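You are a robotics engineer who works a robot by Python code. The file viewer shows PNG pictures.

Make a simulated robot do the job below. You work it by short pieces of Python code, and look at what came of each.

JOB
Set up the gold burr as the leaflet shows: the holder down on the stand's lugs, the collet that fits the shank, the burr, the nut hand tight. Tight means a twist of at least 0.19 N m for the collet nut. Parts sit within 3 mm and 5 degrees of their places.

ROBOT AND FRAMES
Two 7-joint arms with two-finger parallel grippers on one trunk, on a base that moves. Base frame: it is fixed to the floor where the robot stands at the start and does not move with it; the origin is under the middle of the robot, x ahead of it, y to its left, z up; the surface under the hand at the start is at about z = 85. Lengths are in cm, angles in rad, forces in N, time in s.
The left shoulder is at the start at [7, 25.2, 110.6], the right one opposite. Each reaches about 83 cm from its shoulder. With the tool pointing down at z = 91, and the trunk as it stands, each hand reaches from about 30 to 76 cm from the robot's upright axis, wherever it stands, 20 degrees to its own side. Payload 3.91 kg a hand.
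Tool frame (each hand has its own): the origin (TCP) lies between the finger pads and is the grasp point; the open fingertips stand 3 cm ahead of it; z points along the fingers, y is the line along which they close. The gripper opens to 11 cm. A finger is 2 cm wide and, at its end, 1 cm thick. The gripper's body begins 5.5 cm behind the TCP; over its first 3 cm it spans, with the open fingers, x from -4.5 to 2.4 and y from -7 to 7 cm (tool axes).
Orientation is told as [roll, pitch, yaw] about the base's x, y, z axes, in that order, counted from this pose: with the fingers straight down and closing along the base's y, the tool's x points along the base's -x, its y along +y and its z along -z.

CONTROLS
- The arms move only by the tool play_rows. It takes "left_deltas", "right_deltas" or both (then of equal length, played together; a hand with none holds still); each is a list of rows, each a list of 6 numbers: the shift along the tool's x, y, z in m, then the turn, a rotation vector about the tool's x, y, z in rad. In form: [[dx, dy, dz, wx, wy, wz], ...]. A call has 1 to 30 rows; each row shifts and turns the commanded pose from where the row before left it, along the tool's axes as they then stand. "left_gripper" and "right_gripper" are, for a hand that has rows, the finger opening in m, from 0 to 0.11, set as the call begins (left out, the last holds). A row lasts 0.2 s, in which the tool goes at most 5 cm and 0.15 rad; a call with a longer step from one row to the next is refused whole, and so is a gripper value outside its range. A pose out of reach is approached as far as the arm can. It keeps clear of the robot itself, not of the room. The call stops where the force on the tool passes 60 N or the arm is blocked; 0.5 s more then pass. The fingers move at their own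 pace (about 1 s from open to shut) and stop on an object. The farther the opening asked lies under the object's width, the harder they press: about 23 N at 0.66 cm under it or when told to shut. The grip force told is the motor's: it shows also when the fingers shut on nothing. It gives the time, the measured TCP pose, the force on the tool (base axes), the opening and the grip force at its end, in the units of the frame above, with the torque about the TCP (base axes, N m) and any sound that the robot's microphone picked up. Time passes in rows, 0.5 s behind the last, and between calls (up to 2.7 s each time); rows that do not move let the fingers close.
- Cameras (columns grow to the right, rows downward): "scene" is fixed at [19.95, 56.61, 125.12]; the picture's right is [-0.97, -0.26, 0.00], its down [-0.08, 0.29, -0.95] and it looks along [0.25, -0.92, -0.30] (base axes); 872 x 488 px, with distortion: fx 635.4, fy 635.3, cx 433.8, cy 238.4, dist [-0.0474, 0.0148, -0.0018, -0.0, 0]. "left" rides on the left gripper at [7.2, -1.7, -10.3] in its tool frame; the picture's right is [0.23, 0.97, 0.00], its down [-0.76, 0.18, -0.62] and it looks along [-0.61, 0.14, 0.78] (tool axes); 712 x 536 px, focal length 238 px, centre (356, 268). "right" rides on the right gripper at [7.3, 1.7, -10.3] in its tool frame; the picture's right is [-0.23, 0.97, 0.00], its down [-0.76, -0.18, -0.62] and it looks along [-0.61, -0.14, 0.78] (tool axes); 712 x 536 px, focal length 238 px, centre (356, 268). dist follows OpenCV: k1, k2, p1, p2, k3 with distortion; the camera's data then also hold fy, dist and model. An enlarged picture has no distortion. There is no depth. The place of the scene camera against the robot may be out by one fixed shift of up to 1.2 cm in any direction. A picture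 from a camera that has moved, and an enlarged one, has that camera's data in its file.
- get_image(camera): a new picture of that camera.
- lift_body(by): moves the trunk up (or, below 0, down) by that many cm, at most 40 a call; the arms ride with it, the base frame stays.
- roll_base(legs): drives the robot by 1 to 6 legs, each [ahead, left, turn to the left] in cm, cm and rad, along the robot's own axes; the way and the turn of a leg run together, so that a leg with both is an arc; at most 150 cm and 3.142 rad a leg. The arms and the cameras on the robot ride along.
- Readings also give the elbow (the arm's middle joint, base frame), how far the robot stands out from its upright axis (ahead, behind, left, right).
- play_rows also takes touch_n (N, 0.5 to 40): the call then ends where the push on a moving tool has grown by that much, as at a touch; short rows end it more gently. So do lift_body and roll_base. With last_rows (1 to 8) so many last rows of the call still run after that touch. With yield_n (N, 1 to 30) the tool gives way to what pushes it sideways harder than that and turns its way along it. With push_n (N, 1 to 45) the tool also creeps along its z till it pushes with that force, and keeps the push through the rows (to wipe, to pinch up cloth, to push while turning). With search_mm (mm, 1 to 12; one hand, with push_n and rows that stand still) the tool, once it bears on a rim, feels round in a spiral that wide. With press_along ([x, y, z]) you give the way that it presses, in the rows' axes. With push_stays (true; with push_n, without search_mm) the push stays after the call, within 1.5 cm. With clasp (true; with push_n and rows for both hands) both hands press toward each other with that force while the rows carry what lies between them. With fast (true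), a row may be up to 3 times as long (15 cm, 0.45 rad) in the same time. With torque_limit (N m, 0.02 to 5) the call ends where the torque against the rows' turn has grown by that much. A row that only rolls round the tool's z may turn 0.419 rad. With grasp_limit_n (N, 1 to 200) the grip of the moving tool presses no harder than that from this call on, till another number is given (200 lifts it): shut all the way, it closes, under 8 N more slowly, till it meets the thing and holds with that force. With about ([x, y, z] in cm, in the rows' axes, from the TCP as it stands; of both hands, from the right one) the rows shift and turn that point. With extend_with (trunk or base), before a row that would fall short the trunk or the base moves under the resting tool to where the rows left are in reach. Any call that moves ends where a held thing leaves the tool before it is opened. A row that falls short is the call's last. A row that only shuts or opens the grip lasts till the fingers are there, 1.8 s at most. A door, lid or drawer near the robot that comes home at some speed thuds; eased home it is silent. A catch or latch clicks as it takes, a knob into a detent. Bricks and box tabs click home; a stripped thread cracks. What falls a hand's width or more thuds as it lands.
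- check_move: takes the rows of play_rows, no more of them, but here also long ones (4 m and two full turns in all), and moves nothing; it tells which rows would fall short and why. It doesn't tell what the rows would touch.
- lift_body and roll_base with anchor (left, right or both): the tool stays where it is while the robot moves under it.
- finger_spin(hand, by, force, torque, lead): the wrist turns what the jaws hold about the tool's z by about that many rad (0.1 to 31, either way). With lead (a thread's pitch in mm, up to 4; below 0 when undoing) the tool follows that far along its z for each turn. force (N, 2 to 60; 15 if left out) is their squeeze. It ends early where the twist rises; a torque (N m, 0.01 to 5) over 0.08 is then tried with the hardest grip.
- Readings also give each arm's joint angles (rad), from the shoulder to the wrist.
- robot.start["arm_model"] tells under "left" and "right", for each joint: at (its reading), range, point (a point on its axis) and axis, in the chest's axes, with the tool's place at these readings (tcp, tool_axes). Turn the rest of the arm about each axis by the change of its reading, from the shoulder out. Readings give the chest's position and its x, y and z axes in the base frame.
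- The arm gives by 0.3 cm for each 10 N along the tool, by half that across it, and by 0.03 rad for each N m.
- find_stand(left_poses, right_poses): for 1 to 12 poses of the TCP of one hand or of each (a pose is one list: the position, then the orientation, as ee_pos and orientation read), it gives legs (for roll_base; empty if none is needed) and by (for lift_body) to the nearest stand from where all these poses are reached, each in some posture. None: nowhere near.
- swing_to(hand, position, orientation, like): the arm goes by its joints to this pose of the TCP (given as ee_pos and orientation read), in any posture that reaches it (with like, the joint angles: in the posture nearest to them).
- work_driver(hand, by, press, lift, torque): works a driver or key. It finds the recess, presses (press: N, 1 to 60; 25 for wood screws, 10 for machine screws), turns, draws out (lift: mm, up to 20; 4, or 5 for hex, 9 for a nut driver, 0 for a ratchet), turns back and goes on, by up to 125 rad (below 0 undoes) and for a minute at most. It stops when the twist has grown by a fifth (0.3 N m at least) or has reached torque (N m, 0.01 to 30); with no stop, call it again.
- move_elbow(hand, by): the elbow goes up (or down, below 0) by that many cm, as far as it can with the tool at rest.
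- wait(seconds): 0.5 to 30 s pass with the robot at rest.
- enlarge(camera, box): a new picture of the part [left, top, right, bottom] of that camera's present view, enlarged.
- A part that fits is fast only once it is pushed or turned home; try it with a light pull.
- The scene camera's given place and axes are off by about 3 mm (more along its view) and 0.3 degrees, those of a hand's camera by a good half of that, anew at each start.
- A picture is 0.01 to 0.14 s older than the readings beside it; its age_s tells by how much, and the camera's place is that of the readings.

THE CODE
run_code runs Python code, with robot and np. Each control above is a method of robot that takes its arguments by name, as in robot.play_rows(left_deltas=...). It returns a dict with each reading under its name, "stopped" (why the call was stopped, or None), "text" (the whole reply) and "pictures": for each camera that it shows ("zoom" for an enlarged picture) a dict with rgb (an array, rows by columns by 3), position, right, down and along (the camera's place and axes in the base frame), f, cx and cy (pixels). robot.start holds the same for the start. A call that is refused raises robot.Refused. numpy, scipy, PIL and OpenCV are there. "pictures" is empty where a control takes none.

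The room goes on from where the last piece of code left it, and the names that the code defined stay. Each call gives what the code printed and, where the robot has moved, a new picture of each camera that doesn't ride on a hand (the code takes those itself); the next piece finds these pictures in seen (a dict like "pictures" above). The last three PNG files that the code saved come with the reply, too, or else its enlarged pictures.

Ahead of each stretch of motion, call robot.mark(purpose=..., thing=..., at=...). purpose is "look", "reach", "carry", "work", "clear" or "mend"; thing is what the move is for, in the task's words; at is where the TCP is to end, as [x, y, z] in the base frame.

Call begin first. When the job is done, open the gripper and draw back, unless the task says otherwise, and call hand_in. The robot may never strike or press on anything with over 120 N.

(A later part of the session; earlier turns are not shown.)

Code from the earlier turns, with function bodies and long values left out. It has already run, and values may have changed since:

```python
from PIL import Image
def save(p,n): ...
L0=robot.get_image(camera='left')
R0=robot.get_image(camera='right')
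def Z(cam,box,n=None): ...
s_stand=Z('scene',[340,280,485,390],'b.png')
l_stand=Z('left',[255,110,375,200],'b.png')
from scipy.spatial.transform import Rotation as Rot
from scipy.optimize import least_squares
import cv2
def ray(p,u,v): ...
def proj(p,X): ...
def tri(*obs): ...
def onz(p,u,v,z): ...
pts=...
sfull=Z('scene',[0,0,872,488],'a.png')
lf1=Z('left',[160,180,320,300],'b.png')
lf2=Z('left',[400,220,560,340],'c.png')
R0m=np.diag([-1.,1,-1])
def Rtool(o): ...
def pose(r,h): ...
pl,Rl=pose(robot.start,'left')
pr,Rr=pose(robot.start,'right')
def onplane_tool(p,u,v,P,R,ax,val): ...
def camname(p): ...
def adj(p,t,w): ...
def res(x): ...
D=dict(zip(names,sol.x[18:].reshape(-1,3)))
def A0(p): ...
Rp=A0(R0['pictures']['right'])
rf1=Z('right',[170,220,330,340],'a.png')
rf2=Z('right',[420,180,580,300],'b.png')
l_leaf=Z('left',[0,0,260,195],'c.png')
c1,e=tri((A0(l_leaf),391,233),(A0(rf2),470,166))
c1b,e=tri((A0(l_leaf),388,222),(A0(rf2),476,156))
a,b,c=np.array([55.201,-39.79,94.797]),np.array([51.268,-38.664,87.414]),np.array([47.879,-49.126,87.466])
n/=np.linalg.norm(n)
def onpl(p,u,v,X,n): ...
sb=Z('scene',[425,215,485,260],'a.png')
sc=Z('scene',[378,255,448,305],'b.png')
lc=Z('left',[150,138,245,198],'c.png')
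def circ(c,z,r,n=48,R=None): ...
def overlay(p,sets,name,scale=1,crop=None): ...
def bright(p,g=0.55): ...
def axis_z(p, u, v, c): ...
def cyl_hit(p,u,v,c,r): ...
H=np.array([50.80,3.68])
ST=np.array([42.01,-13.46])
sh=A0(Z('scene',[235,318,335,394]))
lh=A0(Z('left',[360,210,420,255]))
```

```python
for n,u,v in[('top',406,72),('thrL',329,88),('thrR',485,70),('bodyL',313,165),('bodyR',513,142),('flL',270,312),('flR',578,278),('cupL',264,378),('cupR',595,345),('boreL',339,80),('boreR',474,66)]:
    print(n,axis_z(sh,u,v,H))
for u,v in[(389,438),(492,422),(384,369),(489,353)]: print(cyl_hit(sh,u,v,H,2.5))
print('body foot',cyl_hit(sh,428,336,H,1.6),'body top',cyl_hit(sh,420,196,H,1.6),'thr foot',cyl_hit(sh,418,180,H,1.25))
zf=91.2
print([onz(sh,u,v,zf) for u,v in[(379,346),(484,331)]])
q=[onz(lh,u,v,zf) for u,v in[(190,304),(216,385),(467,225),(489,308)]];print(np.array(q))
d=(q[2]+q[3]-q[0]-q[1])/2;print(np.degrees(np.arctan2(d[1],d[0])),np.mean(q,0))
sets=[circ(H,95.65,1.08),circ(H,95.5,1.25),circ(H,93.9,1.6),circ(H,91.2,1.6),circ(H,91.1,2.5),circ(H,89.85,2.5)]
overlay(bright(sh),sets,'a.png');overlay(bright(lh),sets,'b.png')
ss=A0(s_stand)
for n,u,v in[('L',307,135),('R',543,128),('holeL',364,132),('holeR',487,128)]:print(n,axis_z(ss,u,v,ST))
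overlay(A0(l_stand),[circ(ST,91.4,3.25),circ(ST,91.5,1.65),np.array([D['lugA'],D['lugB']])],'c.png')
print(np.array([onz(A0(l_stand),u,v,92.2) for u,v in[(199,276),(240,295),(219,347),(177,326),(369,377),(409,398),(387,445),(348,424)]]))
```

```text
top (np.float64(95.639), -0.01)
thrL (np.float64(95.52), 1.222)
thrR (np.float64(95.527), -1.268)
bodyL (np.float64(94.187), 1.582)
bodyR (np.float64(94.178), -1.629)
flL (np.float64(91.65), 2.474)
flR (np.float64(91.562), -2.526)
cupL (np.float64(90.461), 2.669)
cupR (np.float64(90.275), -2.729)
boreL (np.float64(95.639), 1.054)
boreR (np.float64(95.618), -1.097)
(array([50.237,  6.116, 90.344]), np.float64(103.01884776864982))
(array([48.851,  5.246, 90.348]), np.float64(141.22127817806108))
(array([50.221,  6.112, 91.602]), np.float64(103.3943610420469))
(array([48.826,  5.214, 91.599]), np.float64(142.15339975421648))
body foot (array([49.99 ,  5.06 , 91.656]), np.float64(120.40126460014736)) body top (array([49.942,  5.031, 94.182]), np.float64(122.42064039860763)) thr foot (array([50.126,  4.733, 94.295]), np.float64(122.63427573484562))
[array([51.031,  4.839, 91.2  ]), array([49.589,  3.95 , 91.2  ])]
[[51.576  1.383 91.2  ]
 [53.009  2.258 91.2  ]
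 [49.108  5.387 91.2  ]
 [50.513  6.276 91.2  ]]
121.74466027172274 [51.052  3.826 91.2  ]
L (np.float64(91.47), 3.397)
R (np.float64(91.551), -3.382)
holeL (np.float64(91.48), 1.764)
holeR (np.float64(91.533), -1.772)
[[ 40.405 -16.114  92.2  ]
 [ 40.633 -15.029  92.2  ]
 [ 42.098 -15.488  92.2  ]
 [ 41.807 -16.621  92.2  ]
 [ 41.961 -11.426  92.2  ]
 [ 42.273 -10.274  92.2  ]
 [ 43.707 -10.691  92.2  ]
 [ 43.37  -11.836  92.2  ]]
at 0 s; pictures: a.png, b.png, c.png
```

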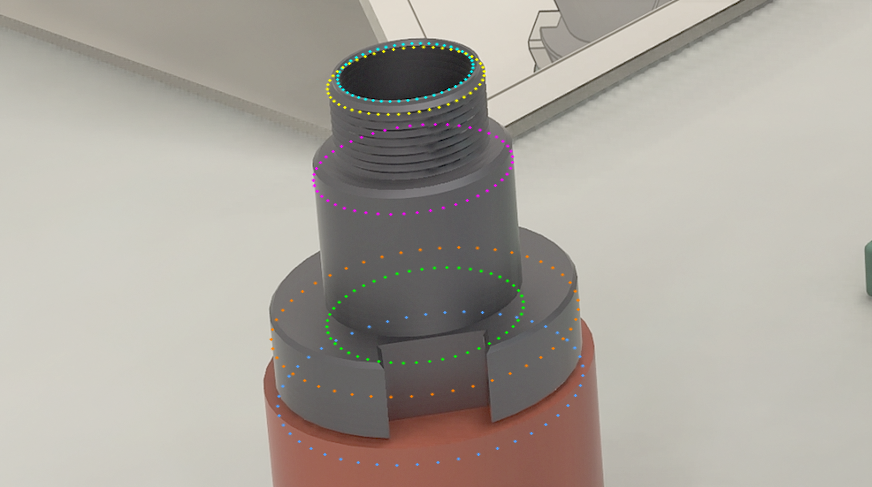

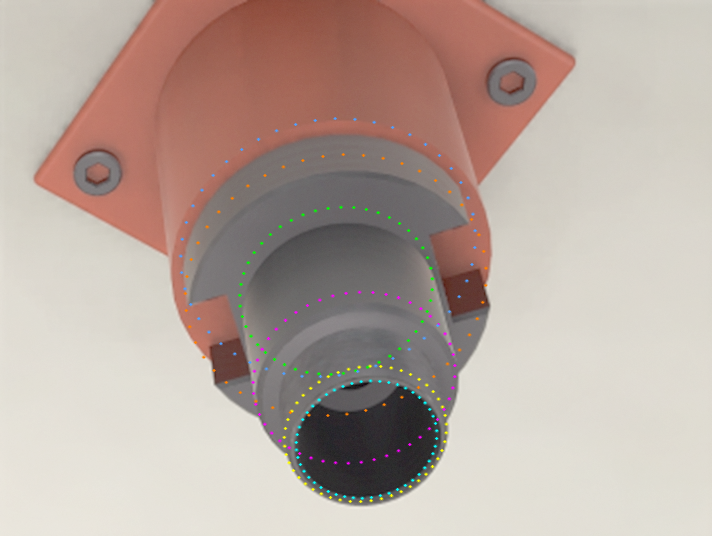

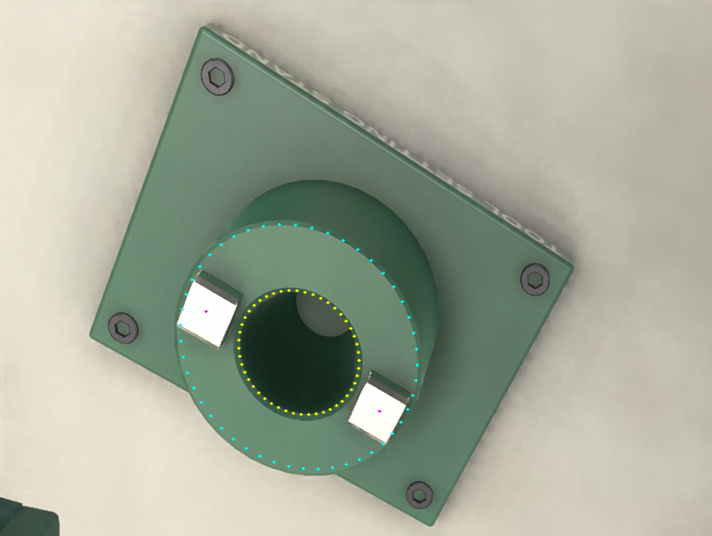

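```python
from scipy.interpolate import CubicSpline
from scipy.spatial.transform import Slerp
last=robot.start
LOG=[]
def Ryaw(deg): return Rtool([0,0,np.radians(deg)])
def show(r,h):
    print('t',r['time'],'stop',r['stopped'],'\n pos',r[h+'_ee_pos'],'ori',r[h+'_orientation'],'F',r[h+'_contact_force'],'T',r[h+'_wrist_torque'],'w',r[h+'_width'],'g',r[h+'_gripper_force'],'\n q',r[h+'_joint angles'],'elbow',r[h+'_elbow'],'chest',r['chest position'])
    known=('time','left_','right_','trunk','robot x','stands','chest')
    for l in r['text'].split('\n'):
        if not l.startswith(known): print(' >',l)
def rounded(P,rad):
    P=[np.array(p,float) for p in P];out=[P[0]]
    rad=np.broadcast_to(rad,(max(len(P)-2,1),))
    for i in range(1,len(P)-1):
        a,b,c=P[i-1],P[i],P[i+1];la,lc=np.linalg.norm(a-b),np.linalg.norm(c-b)
        ra=min(rad[i-1],la*(1 if i==1 else .5));rc=min(rad[i-1],lc*(1 if i==len(P)-2 else .5))
        s=b+(a-b)/la*ra;e=b+(c-b)/lc*rc
        for t in np.linspace(0,1,15): out.append((1-t)**2*s+2*t*(1-t)*b+t*t*e)
    out.append(P[-1]);out=np.array(out)
    s=np.r_[0,np.cumsum(np.linalg.norm(np.diff(out,axis=0),axis=1))]
    return out,s
def torows(Ps,Rs):
    rows=[]
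    for i in range(1,len(Ps)):
        rows.append([float(x) for x in np.r_[Rs[i-1].T@(Ps[i]-Ps[i-1])/100,Rot.from_matrix(Rs[i-1].T@Rs[i]).as_rotvec()]])
    return rows
def plan(P0,R0_,way,R1,n,rad=4,turn=(0,1)):
    pts_,s=rounded([P0]+list(way),rad)
    t=np.linspace(0,1,n+1);u=0.5-0.5*np.cos(np.pi*t)
    Ps=np.stack([np.interp(u*s[-1],s,pts_[:,k]) for k in range(3)],1)
    a=np.clip((u-turn[0])/(turn[1]-turn[0]),0,1)
    if turn!=(0,1): a=0.5*a+0.5*(0.5-0.5*np.cos(np.pi*a))
    w=Rot.from_matrix(R1@R0_.T).as_rotvec()
    Rs=[Rot.from_rotvec(w*x).as_matrix()@R0_ for x in a]
    return torows(Ps,Rs)
def play(h,rows,grip=None,**kw):
    global last
    args={h+'_deltas':rows}
    if grip is not None: args[h+'_gripper']=grip
    last=robot.play_rows(**args,**kw);LOG.append(last);show(last,h);return last
rows=plan(pl,Rl,[[50.8,3.75,108],[50.8,3.75,101]],Ryaw(25),14,rad=8)
print(np.abs(np.array(rows)).max(0))
print(robot.check_move(left_deltas=rows)['text'])
Ps=[pl,np.array([50.8,3.7,101]),np.array([50.8,3.7,94.8]),np.array([50.8,3.7,103]),np.array([42,-13.5,103]),np.array([42,-13.5,96])]
print(robot.check_move(left_deltas=torows(Ps,[Rl,Ryaw(25),Ryaw(25),Ryaw(25),Ryaw(-25),Ryaw(-25)])))
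```

```text
[0.023 0.011 0.024 0.    0.    0.049]
every row is in reach
{'stopped': None, 'text': 'every row is in reach', 'every row is in reach': '', 'pictures': {}}
at 0 s; pictures: scene
```

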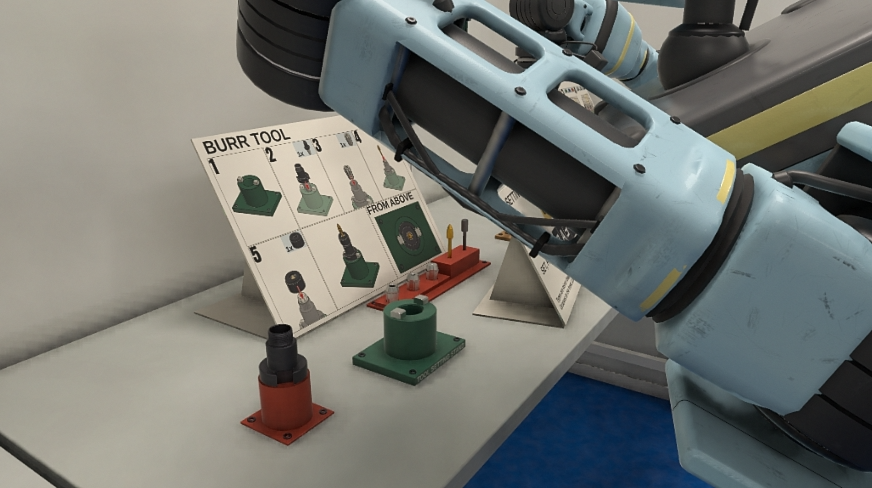

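```python
robot.mark(purpose='reach',thing='holder',at=[50.75,3.8,94.9])
cmdL=(np.array([50.75,3.8,99.5]),Ryaw(32))
rows=plan(pl,Rl,[[50.75,3.8,108],cmdL[0]],cmdL[1],13,rad=8)
r1=play('left',rows,0.055)
def snap(h,name=None):
    p=robot.get_image(camera=h)['pictures'][h]
    if name: save(p,name)
    return p
L1=snap('left','a.png')
P,R=pose(r1,'left');print(R.T@(L1['position']-P),R.T@L1['right'],R.T@L1['down'],R.T@L1['along'])
R1=snap('right');P,R=pose(r1,'right');print(P,R1['position'],R.T@(R1['position']-P))
```

```text
t 3.0 stop None 
 pos [50.75, 3.7, 99.62] ori [0.001, -0.003, 0.56] F [0.6, -0.2, -0.8] T [0.03, -0.02, 0.0] w 5.52 g 0.1 
 q [2.307, 0.298, -1.632, 1.576, -1.358, 1.578, -1.309] elbow [39.04, 31.9, 117.7] chest [5.23, 0.05, 111.54]
 > left joints allow a turn about the tool's z of: [1.571, -4.712]
[  7.313  -1.688 -10.374] [0.228 0.974 0.001] [-0.761  0.178 -0.624] [-0.608  0.141  0.782]
[ 29.85 -39.82 109.61] [ 22.73 -38.05 120.02] [  7.134   1.756 -10.403]
at 3 s; pictures: scene, a.png
```

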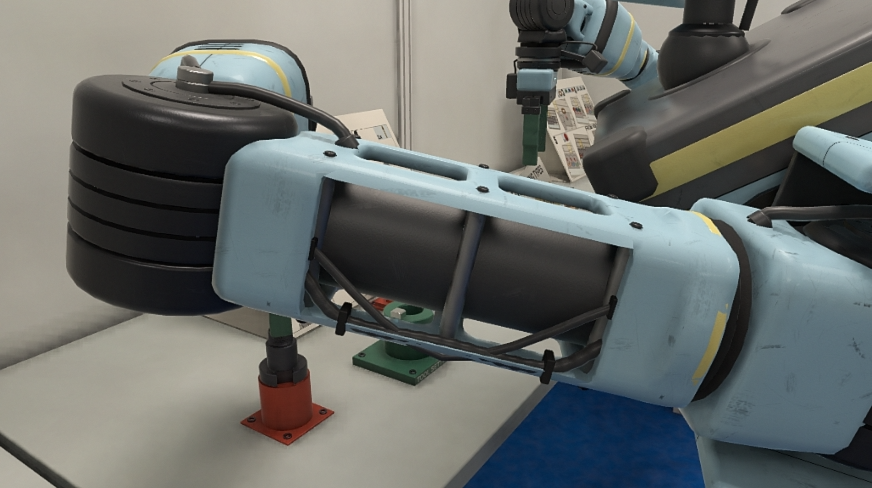

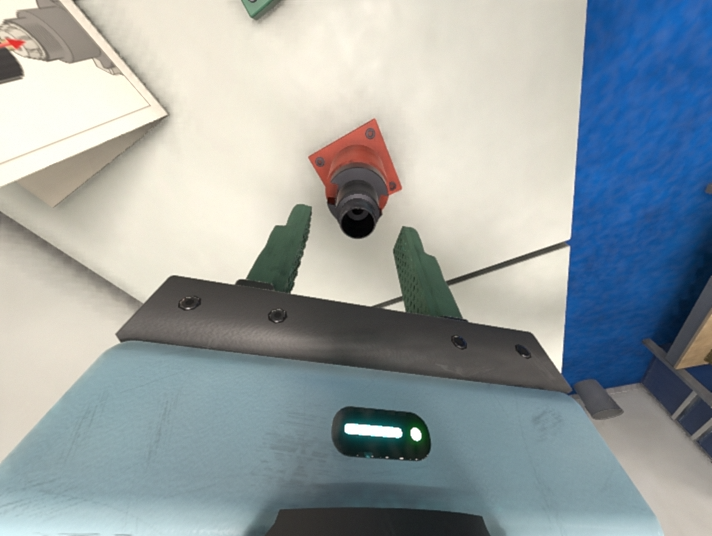

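```python
l1z=Z('left',[270,150,440,278]);
overlay(bright(l1z,0.7),[circ(H,95.65,1.08),circ(H,95.52,1.25),circ(H,94.2,1.6),circ(H,91.6,2.5),np.array([D['cup_f'],D['cup_r'],D['cup_b']])],'a.png',scale=1.5)
s1z=Z('scene',[235,300,335,376],'b.png')
```

```text
at 3 s; pictures: a.png, b.png
```

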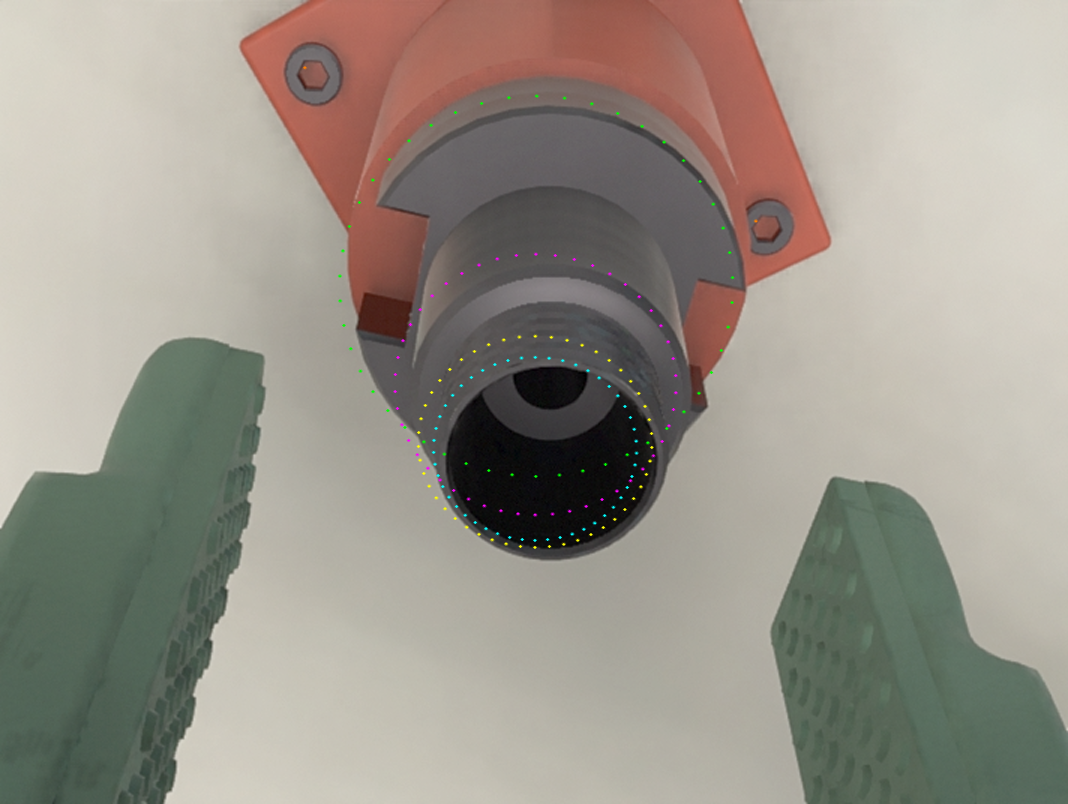

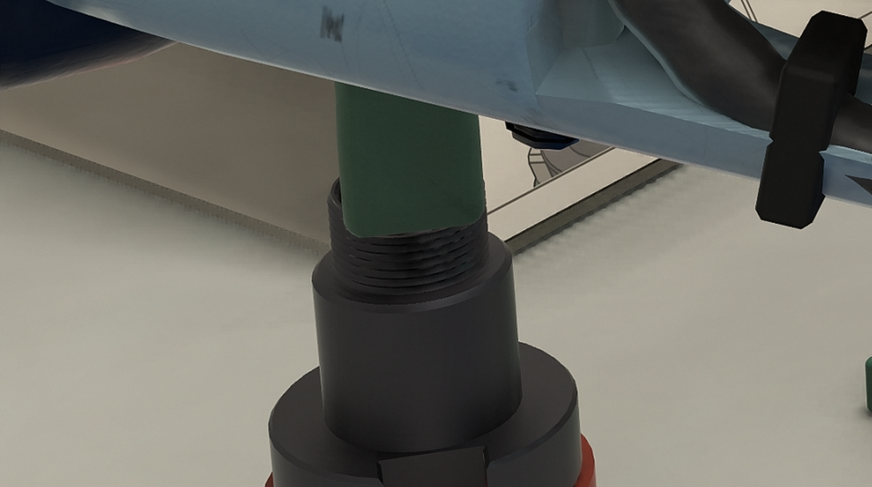

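```python
# General bundle: per-stop tool pose (from reading and camera data), per-hand mount, scene offset, points
def camR(p): 
    M=np.stack([p['right'],p['down'],p['along']],1);U,_,V=np.linalg.svd(M);return U@V
NOM={'left':(np.array([7.24,-1.72,-10.33]),camR({'right':[0.2275,0.9738,0.001],'down':[-0.7605,0.1785,-0.624],'along':[-0.608,0.141,0.781]})),
     'right':(np.array([7.26,1.72,-10.33]),camR({'right':[-0.2275,0.9738,0.0],'down':[-0.7600,-0.178,-0.625],'along':[-0.609,-0.142,0.7805]}))}
STOPS={} # key -> dict(hand,P,R,camP,camR)
def addstop(key,h,r,p):
    P,R=pose(r,h);STOPS[key]=dict(h=h,P=P,R=R,cP=np.array(p['position'],float),cR=camR(p),w=r[h+'_width'])
addstop('L0','left',robot.start,L0['pictures']['left']);addstop('R0','right',robot.start,R0['pictures']['right']);addstop('L1','left',r1,L1)
OBS=[] # (name,key,pic,u,v,sigma)
for k,o in pts.items():
    for p,u,v in o: OBS.append((k,{'s':'S','l':'L0','r':'R0'}[camname(p)],p,u,v,1.5))
for k,u,v in[('cup_b',313.5/1.5,74/1.5),('cup_f',767/1.5,227/1.5),('holdtop',551/1.5,458/1.5)]: OBS.append((k,'L1',l1z,u,v,1.5))
FOBS=[] # finger corners: key,pic,u,v,sx,sy
for p,u,v,sx,sy in[(lf1,466,73,1,-1),(lf1,467,200,-1,-1),(lf2,191,66,1,1),(lf2,135,171,-1,1)]:FOBS.append(('L0',p,u,v,sx,sy))
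for p,u,v,sx,sy in[(rf1,418,59,1,-1),(rf1,476,166,-1,-1),(rf2,108,63,1,1),(rf2,108,192,-1,1)]:FOBS.append(('R0',p,u,v,sx,sy))
for p,u,v,sx,sy in[(l1z,263/1.5,353/1.5,1,-1),(l1z,833/1.5,477/1.5,1,1),(l1z,771/1.5,632/1.5,-1,1)]:FOBS.append(('L1',p,u,v,sx,sy))
LEVEL=[('st_TOOL','st_STAND'),('st_TOOL','st_back'),('cup_f','cup_r'),('cup_f','cup_b'),('lugA','lugB'),('c_big','c_mid'),('c_mid','c_small')]
def withpose(p,P,R):
    q=dict(p);q['position']=P;q['right'],q['down'],q['along']=R[:,0],R[:,1],R[:,2];return q
CAL={}
def bundle(verbose=True):
    keys=list(STOPS);nm=sorted({o[0] for o in OBS})
    def unpack(x):
        c={'S':(np.array(sfull['position'])+x[0:3],Rot.from_rotvec(x[3:6]).as_matrix()@camR(sfull))}
        m={'left':(NOM['left'][0]+x[6:9],Rot.from_rotvec(x[9:12]).as_matrix()@NOM['left'][1]),'right':(NOM['right'][0]+x[12:15],Rot.from_rotvec(x[15:18]).as_matrix()@NOM['right'][1])}
        fg=x[18:21];T={}
        for i,k in enumerate(keys):
            s=STOPS[k];d=x[21+6*i:27+6*i];P=s['P']+d[:3];R=Rot.from_rotvec(d[3:]).as_matrix()@s['R'];T[k]=(P,R)
            c[k]=(P+R@m[s['h']][0],R@m[s['h']][1])
        return c,m,fg,T,dict(zip(nm,x[21+6*len(keys):].reshape(-1,3)))
    def res(x):
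        c,m,fg,T,X=unpack(x);r=[]
        for n,k,p,u,v,sg in OBS: r+=list((proj(withpose(p,*c[k]),X[n])-[u,v])/sg)
        for k,p,u,v,sx,sy in FOBS:
            s=STOPS[k];r+=list((proj(withpose(p,*m[s['h']]),[sx*(0.95+fg[0]),sy*(s['w']/2+fg[1]),2.85+fg[2]])-[u,v])/2.0)
        r+=list(x[0:3]/0.7)+list(x[3:6]/0.004)+list(x[6:9]/0.17)+list(x[9:12]/0.003)+list(x[12:15]/0.17)+list(x[15:18]/0.003)+list(fg/[0.1,0.05,0.15])
        for i,k in enumerate(keys):
            s=STOPS[k];d=x[21+6*i:27+6*i];P,R=T[k];N=NOM[s['h']]
            r+=list(d[:3]/0.06)+list(d[3:]/0.002)+list((P+R@N[0]-s['cP'])/0.04)+list(Rot.from_matrix(R@N[1]@s['cR'].T).as_rotvec()/0.001)
        for a,b in LEVEL:r.append((X[a][2]-X[b][2])/0.01)
        return np.array(r)
    X0=[CAL['X'][n] if n in CAL.get('X',{}) else tri(*[(o[2],o[3],o[4]) for o in OBS if o[0]==n])[0] for n in nm]
    sol=least_squares(res,np.r_[np.zeros(21+6*len(keys)),np.concatenate(X0)],x_scale='jac')
    c,m,fg,T,X=unpack(sol.x);CAL.update(c=c,m=m,fg=fg,T=T,X=X)
    if verbose:
        print('cost',sol.cost,len(sol.fun)-len(sol.x));print(np.round(sol.x[:18].reshape(3,6)*[1,1,1,1000,1000,1000],3),'fg',fg)
        for k in keys[-4:]:print(k,T[k][0],T[k][0]-STOPS[k]['P'])
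        for n in nm:print(n,X[n])
        rr=sol.fun[:2*len(OBS)].reshape(-1,2)
        print('outliers',[(o[0],o[1],np.round(e,1)) for o,e in zip(OBS,rr) if np.abs(e).max()>2])
def AC(p,key): return withpose(p,*CAL['c'][key])
def AT(p,h): return withpose(p,*CAL['m'][h])
bundle()
P,R=CAL['T']['L1'];print('holder in tool',R.T@(CAL['X']['holdtop']-P),R.T@((CAL['X']['cup_f']+CAL['X']['cup_b'])/2-P))
```

```text
cost 22.237943532276677 89
[[-0.083  0.558 -0.676  1.498 -0.983  0.958]
 [ 0.071  0.065 -0.078 -0.684  1.268 -0.937]
 [-0.15   0.077  0.019 -3.286  0.88  -1.912]] fg [0.004 0.069 0.016]
L0 [ 36.005  -6.198 121.73 ] [ 0.045 -0.068  0.05 ]
R0 [ 29.942 -39.785 109.671] [0.092 0.035 0.061]
L1 [50.707  3.684 99.647] [-0.043 -0.016  0.027]
burr_foot [ 43.908 -42.824  88.271]
burr_tip [ 43.891 -42.794  94.265]
c_big [ 48.98  -27.115  88.708]
c_mid [ 47.283 -32.352  88.708]
c_small [ 45.581 -37.54   88.708]
cup_b [52.399  0.478 85.411]
cup_f [48.926  7.276 85.41 ]
cup_r [47.268  2.133 85.41 ]
holdtop [50.658  3.872 95.695]
lugA [ 42.679 -10.848  92.331]
lugB [ 41.133 -15.699  92.328]
st_STAND [ 36.654 -16.929  86.323]
st_TOOL [39.804 -7.229 86.323]
st_back [47.218 -9.638 86.323]
outliers []
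holder in tool [-0.048  0.181  3.952] [-0.026  0.173 14.237]
at 3 s; pictures: none, as the robot has not moved
```

```python
def line(d,n,w=(0,0,0),lead=None):
    # d: shift in tool axes (cm); eased; lead: share of the way in which the sideways part is done
    t=np.linspace(0,1,n+1);u=0.5-0.5*np.cos(np.pi*t)
    a=u if lead is None else np.clip(u/lead,0,1)
    Ps=np.stack([a*d[0],a*d[1],u*d[2]],1);Rs=[Rot.from_rotvec(np.array(w,float)*x).as_matrix() for x in a]
    return torows(Ps,Rs)
Z6=[0.]*6
robot.mark(purpose='reach',thing='holder',at=[50.66,3.87,94.95])
play('left',line([-0.04,0.18,4.7],6,lead=0.5))
r2=play('left',[Z6],0.0)
L2=snap('left');l2z=Z('left',[270,150,440,278]);save(bright(l2z,.7),'a.png')
s2z=Z('scene',[235,318,335,394],'b.png')
```

```text
t 4.6 stop None 
 pos [50.86, 3.71, 94.86] ori [0.003, -0.005, 0.56] F [-0.5, -0.6, -0.2] T [0.02, 0.03, 0.01] w 5.52 g 0.0 
 q [2.234, 0.307, -1.672, 1.604, -1.431, 1.513, -1.297] elbow [39.28, 32.08, 115.05] chest [5.23, 0.05, 111.54]
 > left joints allow a turn about the tool's z of: [1.571, -4.363]
t 5.3 stop None 
 pos [50.86, 3.73, 94.85] ori [0.001, -0.005, 0.56] F [0.0, 1.0, 0.3] T [0.13, 0.0, 0.06] w 3.17 g 22.5 
 q [2.234, 0.307, -1.672, 1.606, -1.431, 1.511, -1.297] elbow [39.28, 32.08, 115.05] chest [5.23, 0.06, 111.54]
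 > left joints allow a turn about the tool's z of: [1.571, -4.363]
at 5 s; pictures: scene, a.png, b.png
```

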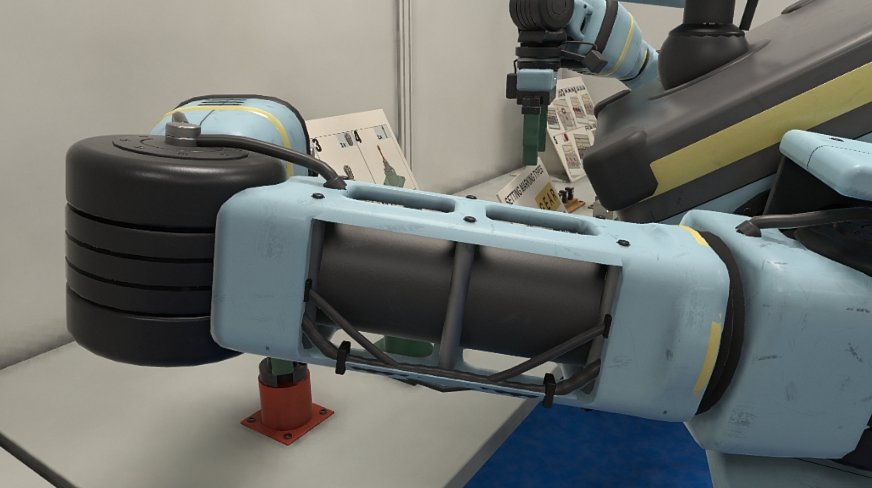

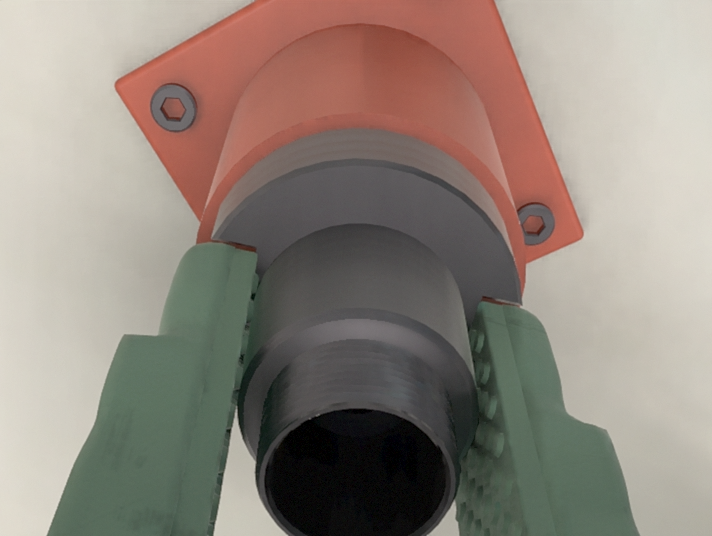

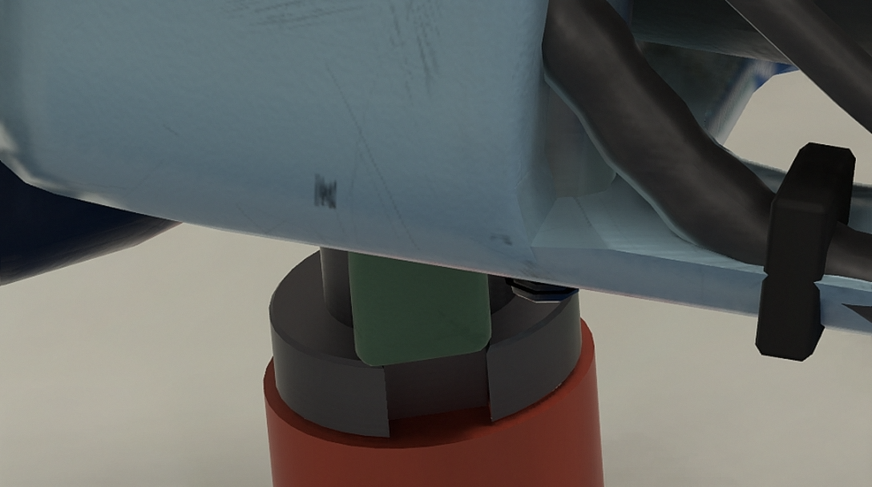

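```python
addstop('L2','left',r2,L2)
def tcp_from_cam(p,h):
    R=camR(p)@NOM[h][1].T;return np.array(p['position'])-R@NOM[h][0],R
def eul(R): return Rot.from_matrix(R@R0m).as_euler('xyz')
for p in(L0['pictures']['left'],L1,L2):
    P,R=tcp_from_cam(p,'left');print(P,eul(R))
for k,u,v in[('cup_b',174,107),('cup_f',534,224)]: OBS.append((k,'L2',l2z,u,v,1.5))
FOBS+= [('L2',l2z,258,252,1,-1),('L2',l2z,480,302,1,1)]
bundle()
def fitcirc(p,uv,r,n=(0,0,1),x0=None,z=None):
    # centre of a circle of radius r and normal n through picture points
    n=np.array(n,float)
    def f(x):
        c=x if z is None else np.r_[x,z]
        return [np.linalg.norm(onpl(p,u,v,c,n)-c)-r for u,v in uv]
    s=least_squares(f,np.array(x0,float) if z is None else np.array(x0[:2],float));return (s.x if z is None else np.r_[s.x,z]),np.round(np.abs(s.fun).max(),3)
t2=AT(l2z,'left')
P,R=CAL['T']['L2'];ht=R.T@(CAL['X']['holdtop']-P);print('holder in tool',ht)
print(fitcirc(t2,[(264,483),(448,490),(355,409),(292,428),(420,432),(283,536),(428,536)],1.075,x0=[0,0,-.8]))
a,b=onz(t2,212,240,ht[2]+4.05),onz(t2,522,304,ht[2]+4.05);print(a,b,np.degrees(np.arctan2(*(b-a)[:2])))
overlay(bright(t2,.6),[circ(ht,ht[2],1.075),circ(ht,ht[2]+1.45,1.6),circ(ht,ht[2]+4.05,2.5)],'a.png',scale=1.5)
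```

```text
[ 36.042  -6.232 121.764] [-0.     0.001 -0.   ]
[50.664  3.689 99.66 ] [ 0.001 -0.002  0.56 ]
[50.753  3.849 94.964] [ 0.001 -0.002  0.558]
cost 29.19802683103638 103
[[-0.049  0.507 -0.686  1.31  -1.363  0.581]
 [ 0.077  0.078 -0.079 -0.135  0.905 -0.607]
 [-0.139  0.081  0.016 -3.239  0.397 -1.629]] fg [0.006 0.072 0.018]
L0 [ 36.008  -6.202 121.73 ] [ 0.048 -0.072  0.05 ]
R0 [ 29.944 -39.786 109.674] [0.094 0.034 0.064]
L1 [50.716  3.665 99.648] [-0.034 -0.035  0.028]
L2 [50.776  3.836 94.928] [-0.084  0.106  0.078]
burr_foot [ 43.901 -42.829  88.312]
burr_tip [ 43.882 -42.798  94.302]
c_big [ 48.976 -27.13   88.748]
c_mid [ 47.279 -32.364  88.748]
c_small [ 45.576 -37.55   88.749]
cup_b [52.407  0.432 85.451]
cup_f [48.938  7.243 85.45 ]
cup_r [47.276  2.101 85.45 ]
holdtop [50.656  3.843 95.728]
lugA [ 42.683 -10.868  92.362]
lugB [ 41.137 -15.715  92.36 ]
st_STAND [ 36.663 -16.945  86.358]
st_TOOL [39.814 -7.252 86.358]
st_back [47.223 -9.663 86.358]
outliers []
holder in tool [ 0.096  0.069 -0.8  ]
(array([ 0.502, -0.11 , -1.579]), np.float64(0.044))
[ 0.828 -2.354  3.25 ] [0.876 2.386 3.25 ] 0.5818048445356131
at 5 s; pictures: a.png
```

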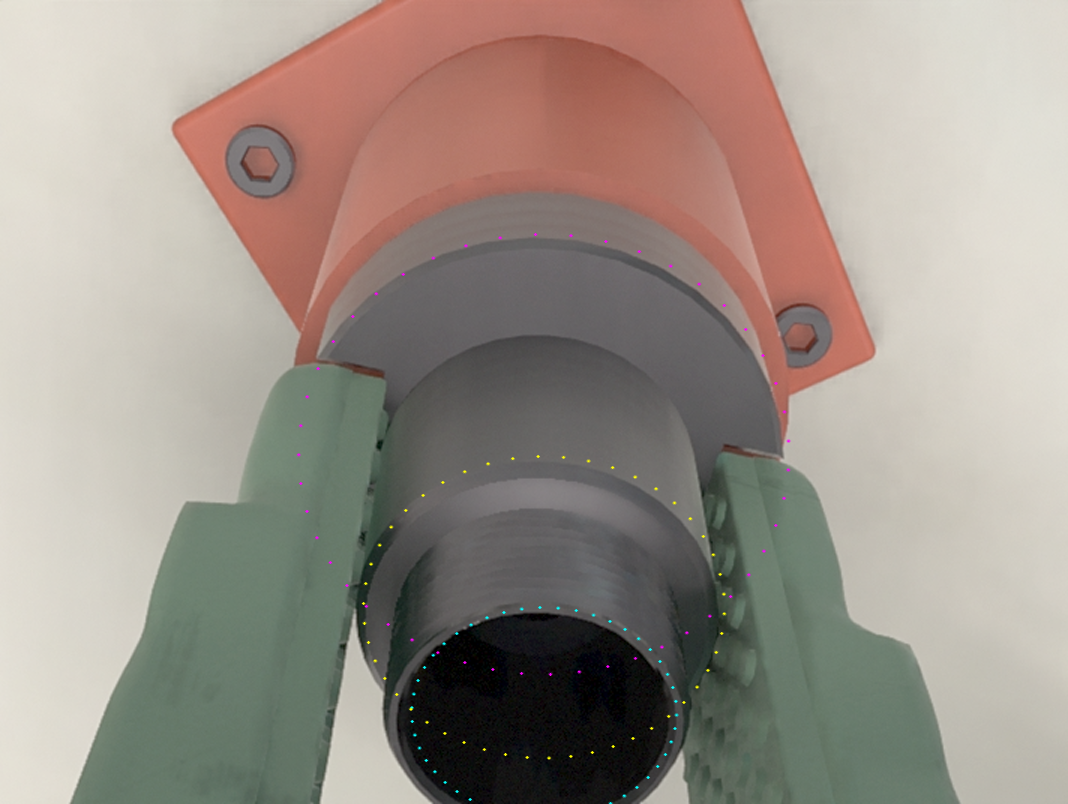

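```python
ST=(CAL['X']['st_STAND']+CAL['X']['st_back']+CAL['X']['lugA']+CAL['X']['lugB'])[:2]/4;print(ST)
robot.mark(purpose='carry',thing='holder',at=[42.0,-13.32,96.1])
P,R=CAL['T']['L2']
rows=plan(P,Ryaw(32),[[P[0],P[1],104.8],[42.0,-13.32,104.8],[42.0,-13.32,102.0]],Ryaw(-18),17,rad=4,turn=(0.2,0.95))
print(np.abs(np.array(rows)).max(0))
r3=play('left',rows)
L3=snap('left','a.png');l3z=Z('left',[260,90,460,240]);addstop('L3','left',r3,L3)
P,R=tcp_from_cam(L3,'left');print(P,eul(R))
def AW(p,h):
    P,R=tcp_from_cam(p,h);m=CAL['m'][h];return withpose(p,P+R@m[0],R@m[1])
X=CAL['X']
overlay(bright(AW(l3z,'left'),.7),[circ(ST,91.5,3.4),np.array([X[k] for k in('st_TOOL','st_STAND','st_back','lugA','lugB')])],'b.png',scale=1.5)
```

```text
[ 41.927 -13.298]
[0.02  0.022 0.022 0.    0.    0.135]
t 9.0 stop None 
 pos [42.04, -13.3, 101.97] ori [0.0, -0.004, -0.314] F [0.2, -0.5, -4.2] T [-0.03, 0.01, 0.04] w 3.17 g 23.0 
 q [2.321, -0.148, -1.522, 1.389, -1.34, 1.623, -1.904] elbow [38.53, 17.45, 118.64] chest [5.39, -0.02, 111.72]
 > left joints allow a turn about the tool's z of: [1.047, -2.793]
[ 41.963 -13.076 102.103] [ 0.002 -0.    -0.313]
at 9 s; pictures: scene, a.png, b.png
```

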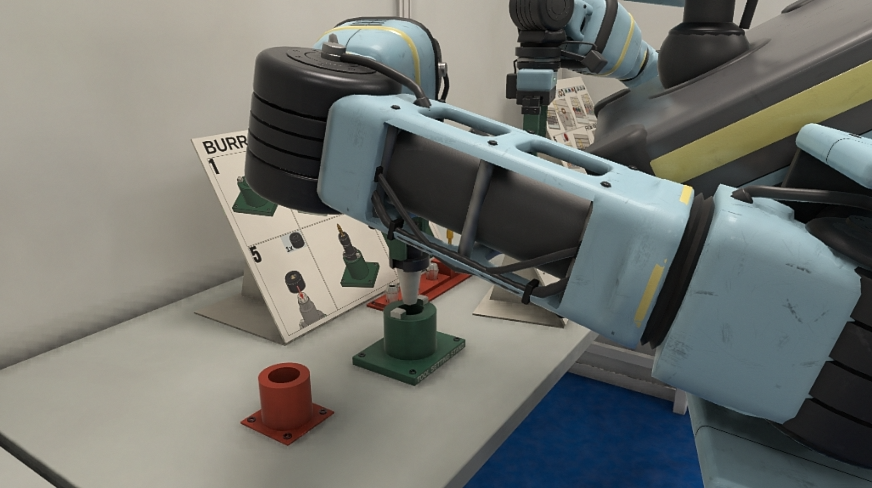

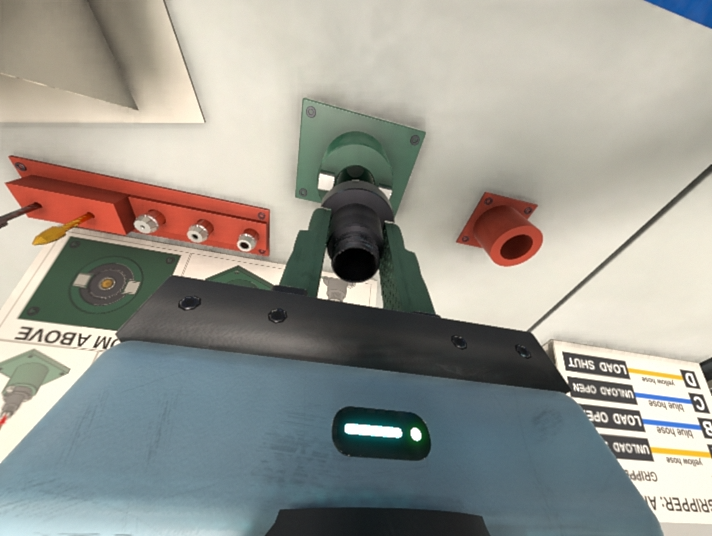

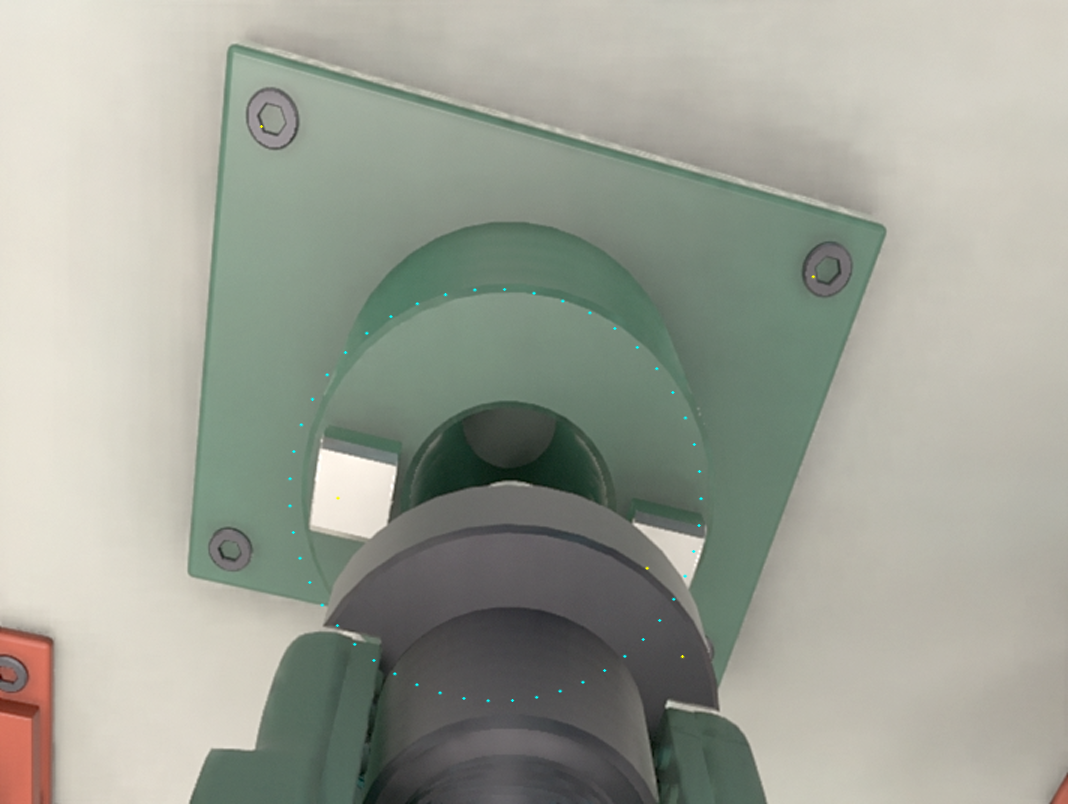

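```python
import inspect
SIG=dict(read=0.07,cam=0.08)
def bundle(verbose=True):
    keys=list(STOPS);nm=sorted({o[0] for o in OBS})
    def unpack(x):
        c={'S':(np.array(sfull['position'])+x[0:3],Rot.from_rotvec(x[3:6]).as_matrix()@camR(sfull))}
        m={'left':(NOM['left'][0]+x[6:9],Rot.from_rotvec(x[9:12]).as_matrix()@NOM['left'][1]),'right':(NOM['right'][0]+x[12:15],Rot.from_rotvec(x[15:18]).as_matrix()@NOM['right'][1])}
        fg=x[18:21];T={}
        for i,k in enumerate(keys):
            s=STOPS[k];d=x[21+6*i:27+6*i];P=s['P']+d[:3];R=Rot.from_rotvec(d[3:]).as_matrix()@s['R'];T[k]=(P,R)
            c[k]=(P+R@m[s['h']][0],R@m[s['h']][1])
        return c,m,fg,T,dict(zip(nm,x[21+6*len(keys):].reshape(-1,3)))
    def res(x):
        c,m,fg,T,X=unpack(x);r=[]
        for n,k,p,u,v,sg in OBS: r+=list((proj(withpose(p,*c[k]),X[n])-[u,v])/sg)
        for k,p,u,v,sx,sy in FOBS:
            s=STOPS[k];r+=list((proj(withpose(p,*m[s['h']]),[sx*(0.95+fg[0]),sy*(s['w']/2+fg[1]),2.85+fg[2]])-[u,v])/2.0)
        r+=list(x[0:3]/0.7)+list(x[3:6]/0.004)+list(x[6:9]/0.17)+list(x[9:12]/0.003)+list(x[12:15]/0.17)+list(x[15:18]/0.003)+list(fg/[0.1,0.05,0.15])
        for i,k in enumerate(keys):
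            s=STOPS[k];d=x[21+6*i:27+6*i];P,R=T[k];N=NOM[s['h']]
            r+=list(d[:3]/SIG['read'])+list(d[3:]/0.002)+list((P+R@N[0]-s['cP'])/SIG['cam'])+list(Rot.from_matrix(R@N[1]@s['cR'].T).as_rotvec()/0.0015)
        for a,b in LEVEL:r.append((X[a][2]-X[b][2])/0.01)
        return np.array(r)
    X0=[CAL['X'][n] if n in CAL.get('X',{}) else tri(*[(o[2],o[3],o[4]) for o in OBS if o[0]==n])[0] for n in nm]
    sol=least_squares(res,np.r_[np.zeros(21+6*len(keys)),np.concatenate(X0)],x_scale='jac')
    c,m,fg,T,X=unpack(sol.x);CAL.update(c=c,m=m,fg=fg,T=T,X=X)
    print('cost',sol.cost,len(sol.fun)-len(sol.x));print(np.round(sol.x[:18].reshape(3,6)*[1,1,1,1000,1000,1000],3),'fg',fg)
    for k in keys[-3:]:print(k,T[k][0],eul(T[k][1]),T[k][0]-STOPS[k]['P'])
    if verbose:
        for n in nm:print(n,X[n])
    rr=sol.fun[:2*len(OBS)].reshape(-1,2)
    print('outliers',[(o[0],o[1],np.round(e,1)) for o,e in zip(OBS,rr) if np.abs(e).max()>2])
for k,u,v in[('st_STAND',272.5,118.5),('st_TOOL',828,269),('st_4',230.5,549.5),('lugB',353,495)]: OBS.append((k,'L3',l3z,u/1.5,v/1.5,1.2))
OBS.append(('st_4','L0',l_stand,122.5,328,1.5))
bundle()
X=CAL['X'];ST=(X['st_STAND']+X['st_back']+X['st_TOOL']+X['st_4'])[:2]/4
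P,R=CAL['T']['L3'];print(ST,'stand in tool',R.T@(np.r_[ST,91.55]-P))
s3z=Z('scene',[345,245,475,330])
overlay(AC(s3z,'S'),[circ(ST,91.55,1.76),np.array([[*ST,z] for z in np.arange(91.5,100,.25)])],'a.png',1.5)
l3r=Z('left',[110,170,290,305],'b.png')
```

```text
cost 29.55245147087864 116
[[-0.018  0.574 -0.671  1.833 -1.127  0.414]
 [ 0.078  0.084 -0.061 -0.067 -0.322 -0.34 ]
 [-0.15   0.09   0.022 -2.957  0.167 -0.806]] fg [0.004 0.064 0.   ]
L1 [50.737  3.665 99.638] [ 0.001 -0.003  0.56 ] [-0.013 -0.035  0.018]
L2 [50.794  3.842 94.899] [ 0.001 -0.003  0.559] [-0.066  0.112  0.049]
L3 [ 42.019 -13.259 102.021] [ 0.001 -0.002 -0.314] [-0.021  0.041  0.051]
burr_foot [ 43.931 -42.846  88.23 ]
burr_tip [ 43.912 -42.815  94.228]
c_big [ 49.013 -27.122  88.678]
c_mid [ 47.312 -32.361  88.678]
c_small [ 45.604 -37.552  88.678]
cup_b [52.455  0.459 85.399]
cup_f [48.983  7.278 85.398]
cup_r [47.314  2.137 85.397]
holdtop [50.701  3.869 95.678]
lugA [ 42.71  -10.838  92.313]
lugB [ 41.177 -15.674  92.311]
st_4 [ 44.372 -19.529  85.563]
st_STAND [ 36.678 -16.921  86.304]
st_TOOL [39.832 -7.212 86.303]
st_back [47.258 -9.634 86.303]
outliers []
[ 42.035 -13.324] stand in tool [-0.016 -0.062 10.471]
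at 9 s; pictures: a.png, b.png
```

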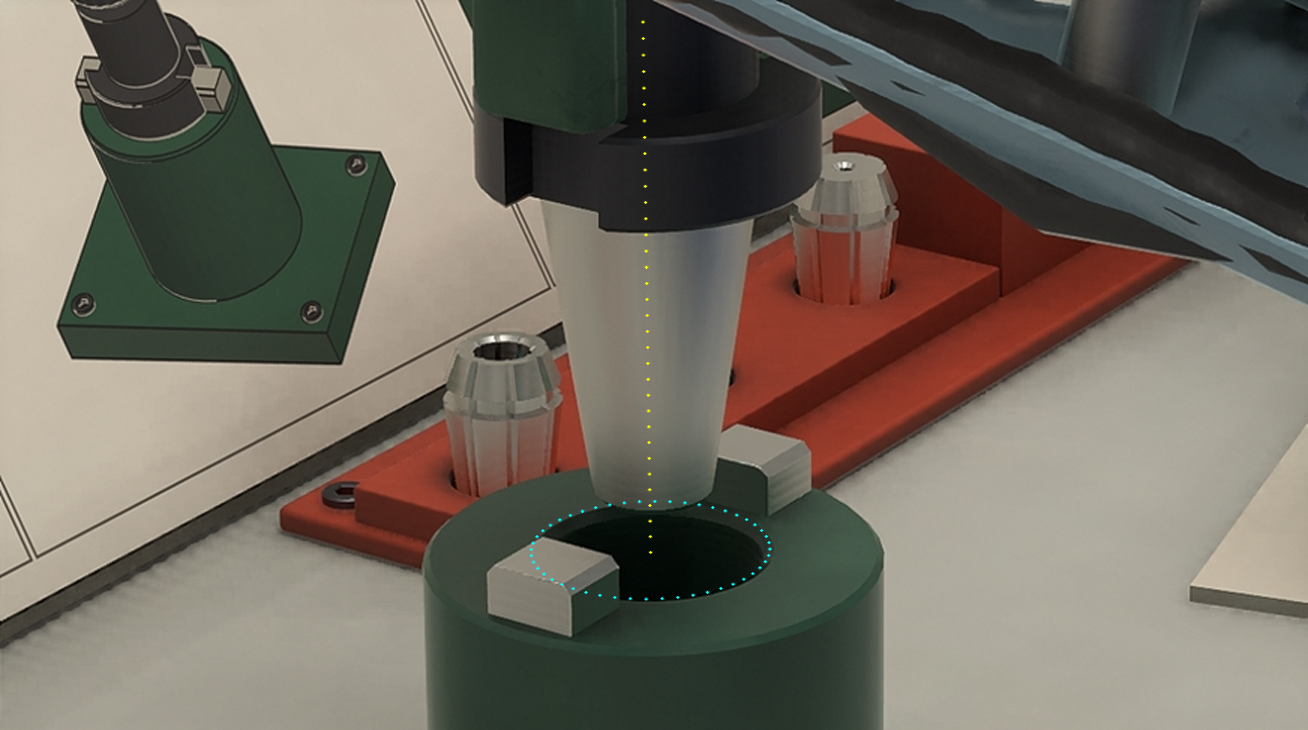

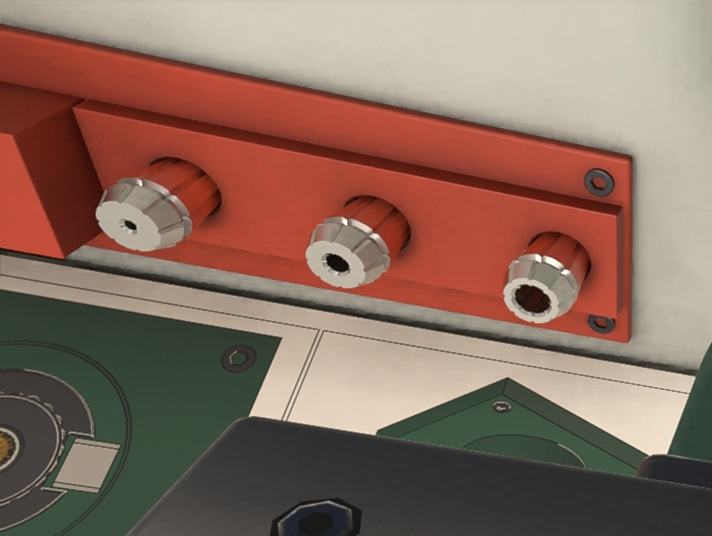

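```python
LEVEL.append(('st_4','st_TOOL'))
for k,u,v in[('c_small',128.5,225.5),('c_mid',336,264),('c_big',531.5,298.5)]: OBS.append((k,'L3',l3r,u,v,1.2))
robot.mark(purpose='carry',thing='holder',at=[42.0,-13.3,96.05])
r4=play('left',line([0,-0.02,6.2],12,lead=0.5),touch_n=8)
L4=snap('left');print(tcp_from_cam(L4,'left')[0])
l4z=Z('left',[230,110,490,305]);save(bright(l4z,.7),'a.png')
s4z=Z('scene',[345,255,475,340],'b.png')
r4z=Z('right',[520,150,680,270]);save(bright(r4z,.7),'c.png')
```

```text
t 12.1 stop None 
 pos [41.98, -13.43, 96.01] ori [0.0, -0.004, -0.313] F [0.6, -0.3, 1.3] T [0.12, -0.07, -0.05] w 3.17 g 23.5 
 q [2.229, -0.147, -1.599, 1.429, -1.421, 1.541, -1.883] elbow [39.16, 17.54, 115.66] chest [5.34, -0.0, 111.73]
 > left joints allow a turn about the tool's z of: [1.047, -3.316]
[ 41.962 -13.322  96.128]
at 12 s; pictures: scene, a.png, b.png, c.png
```

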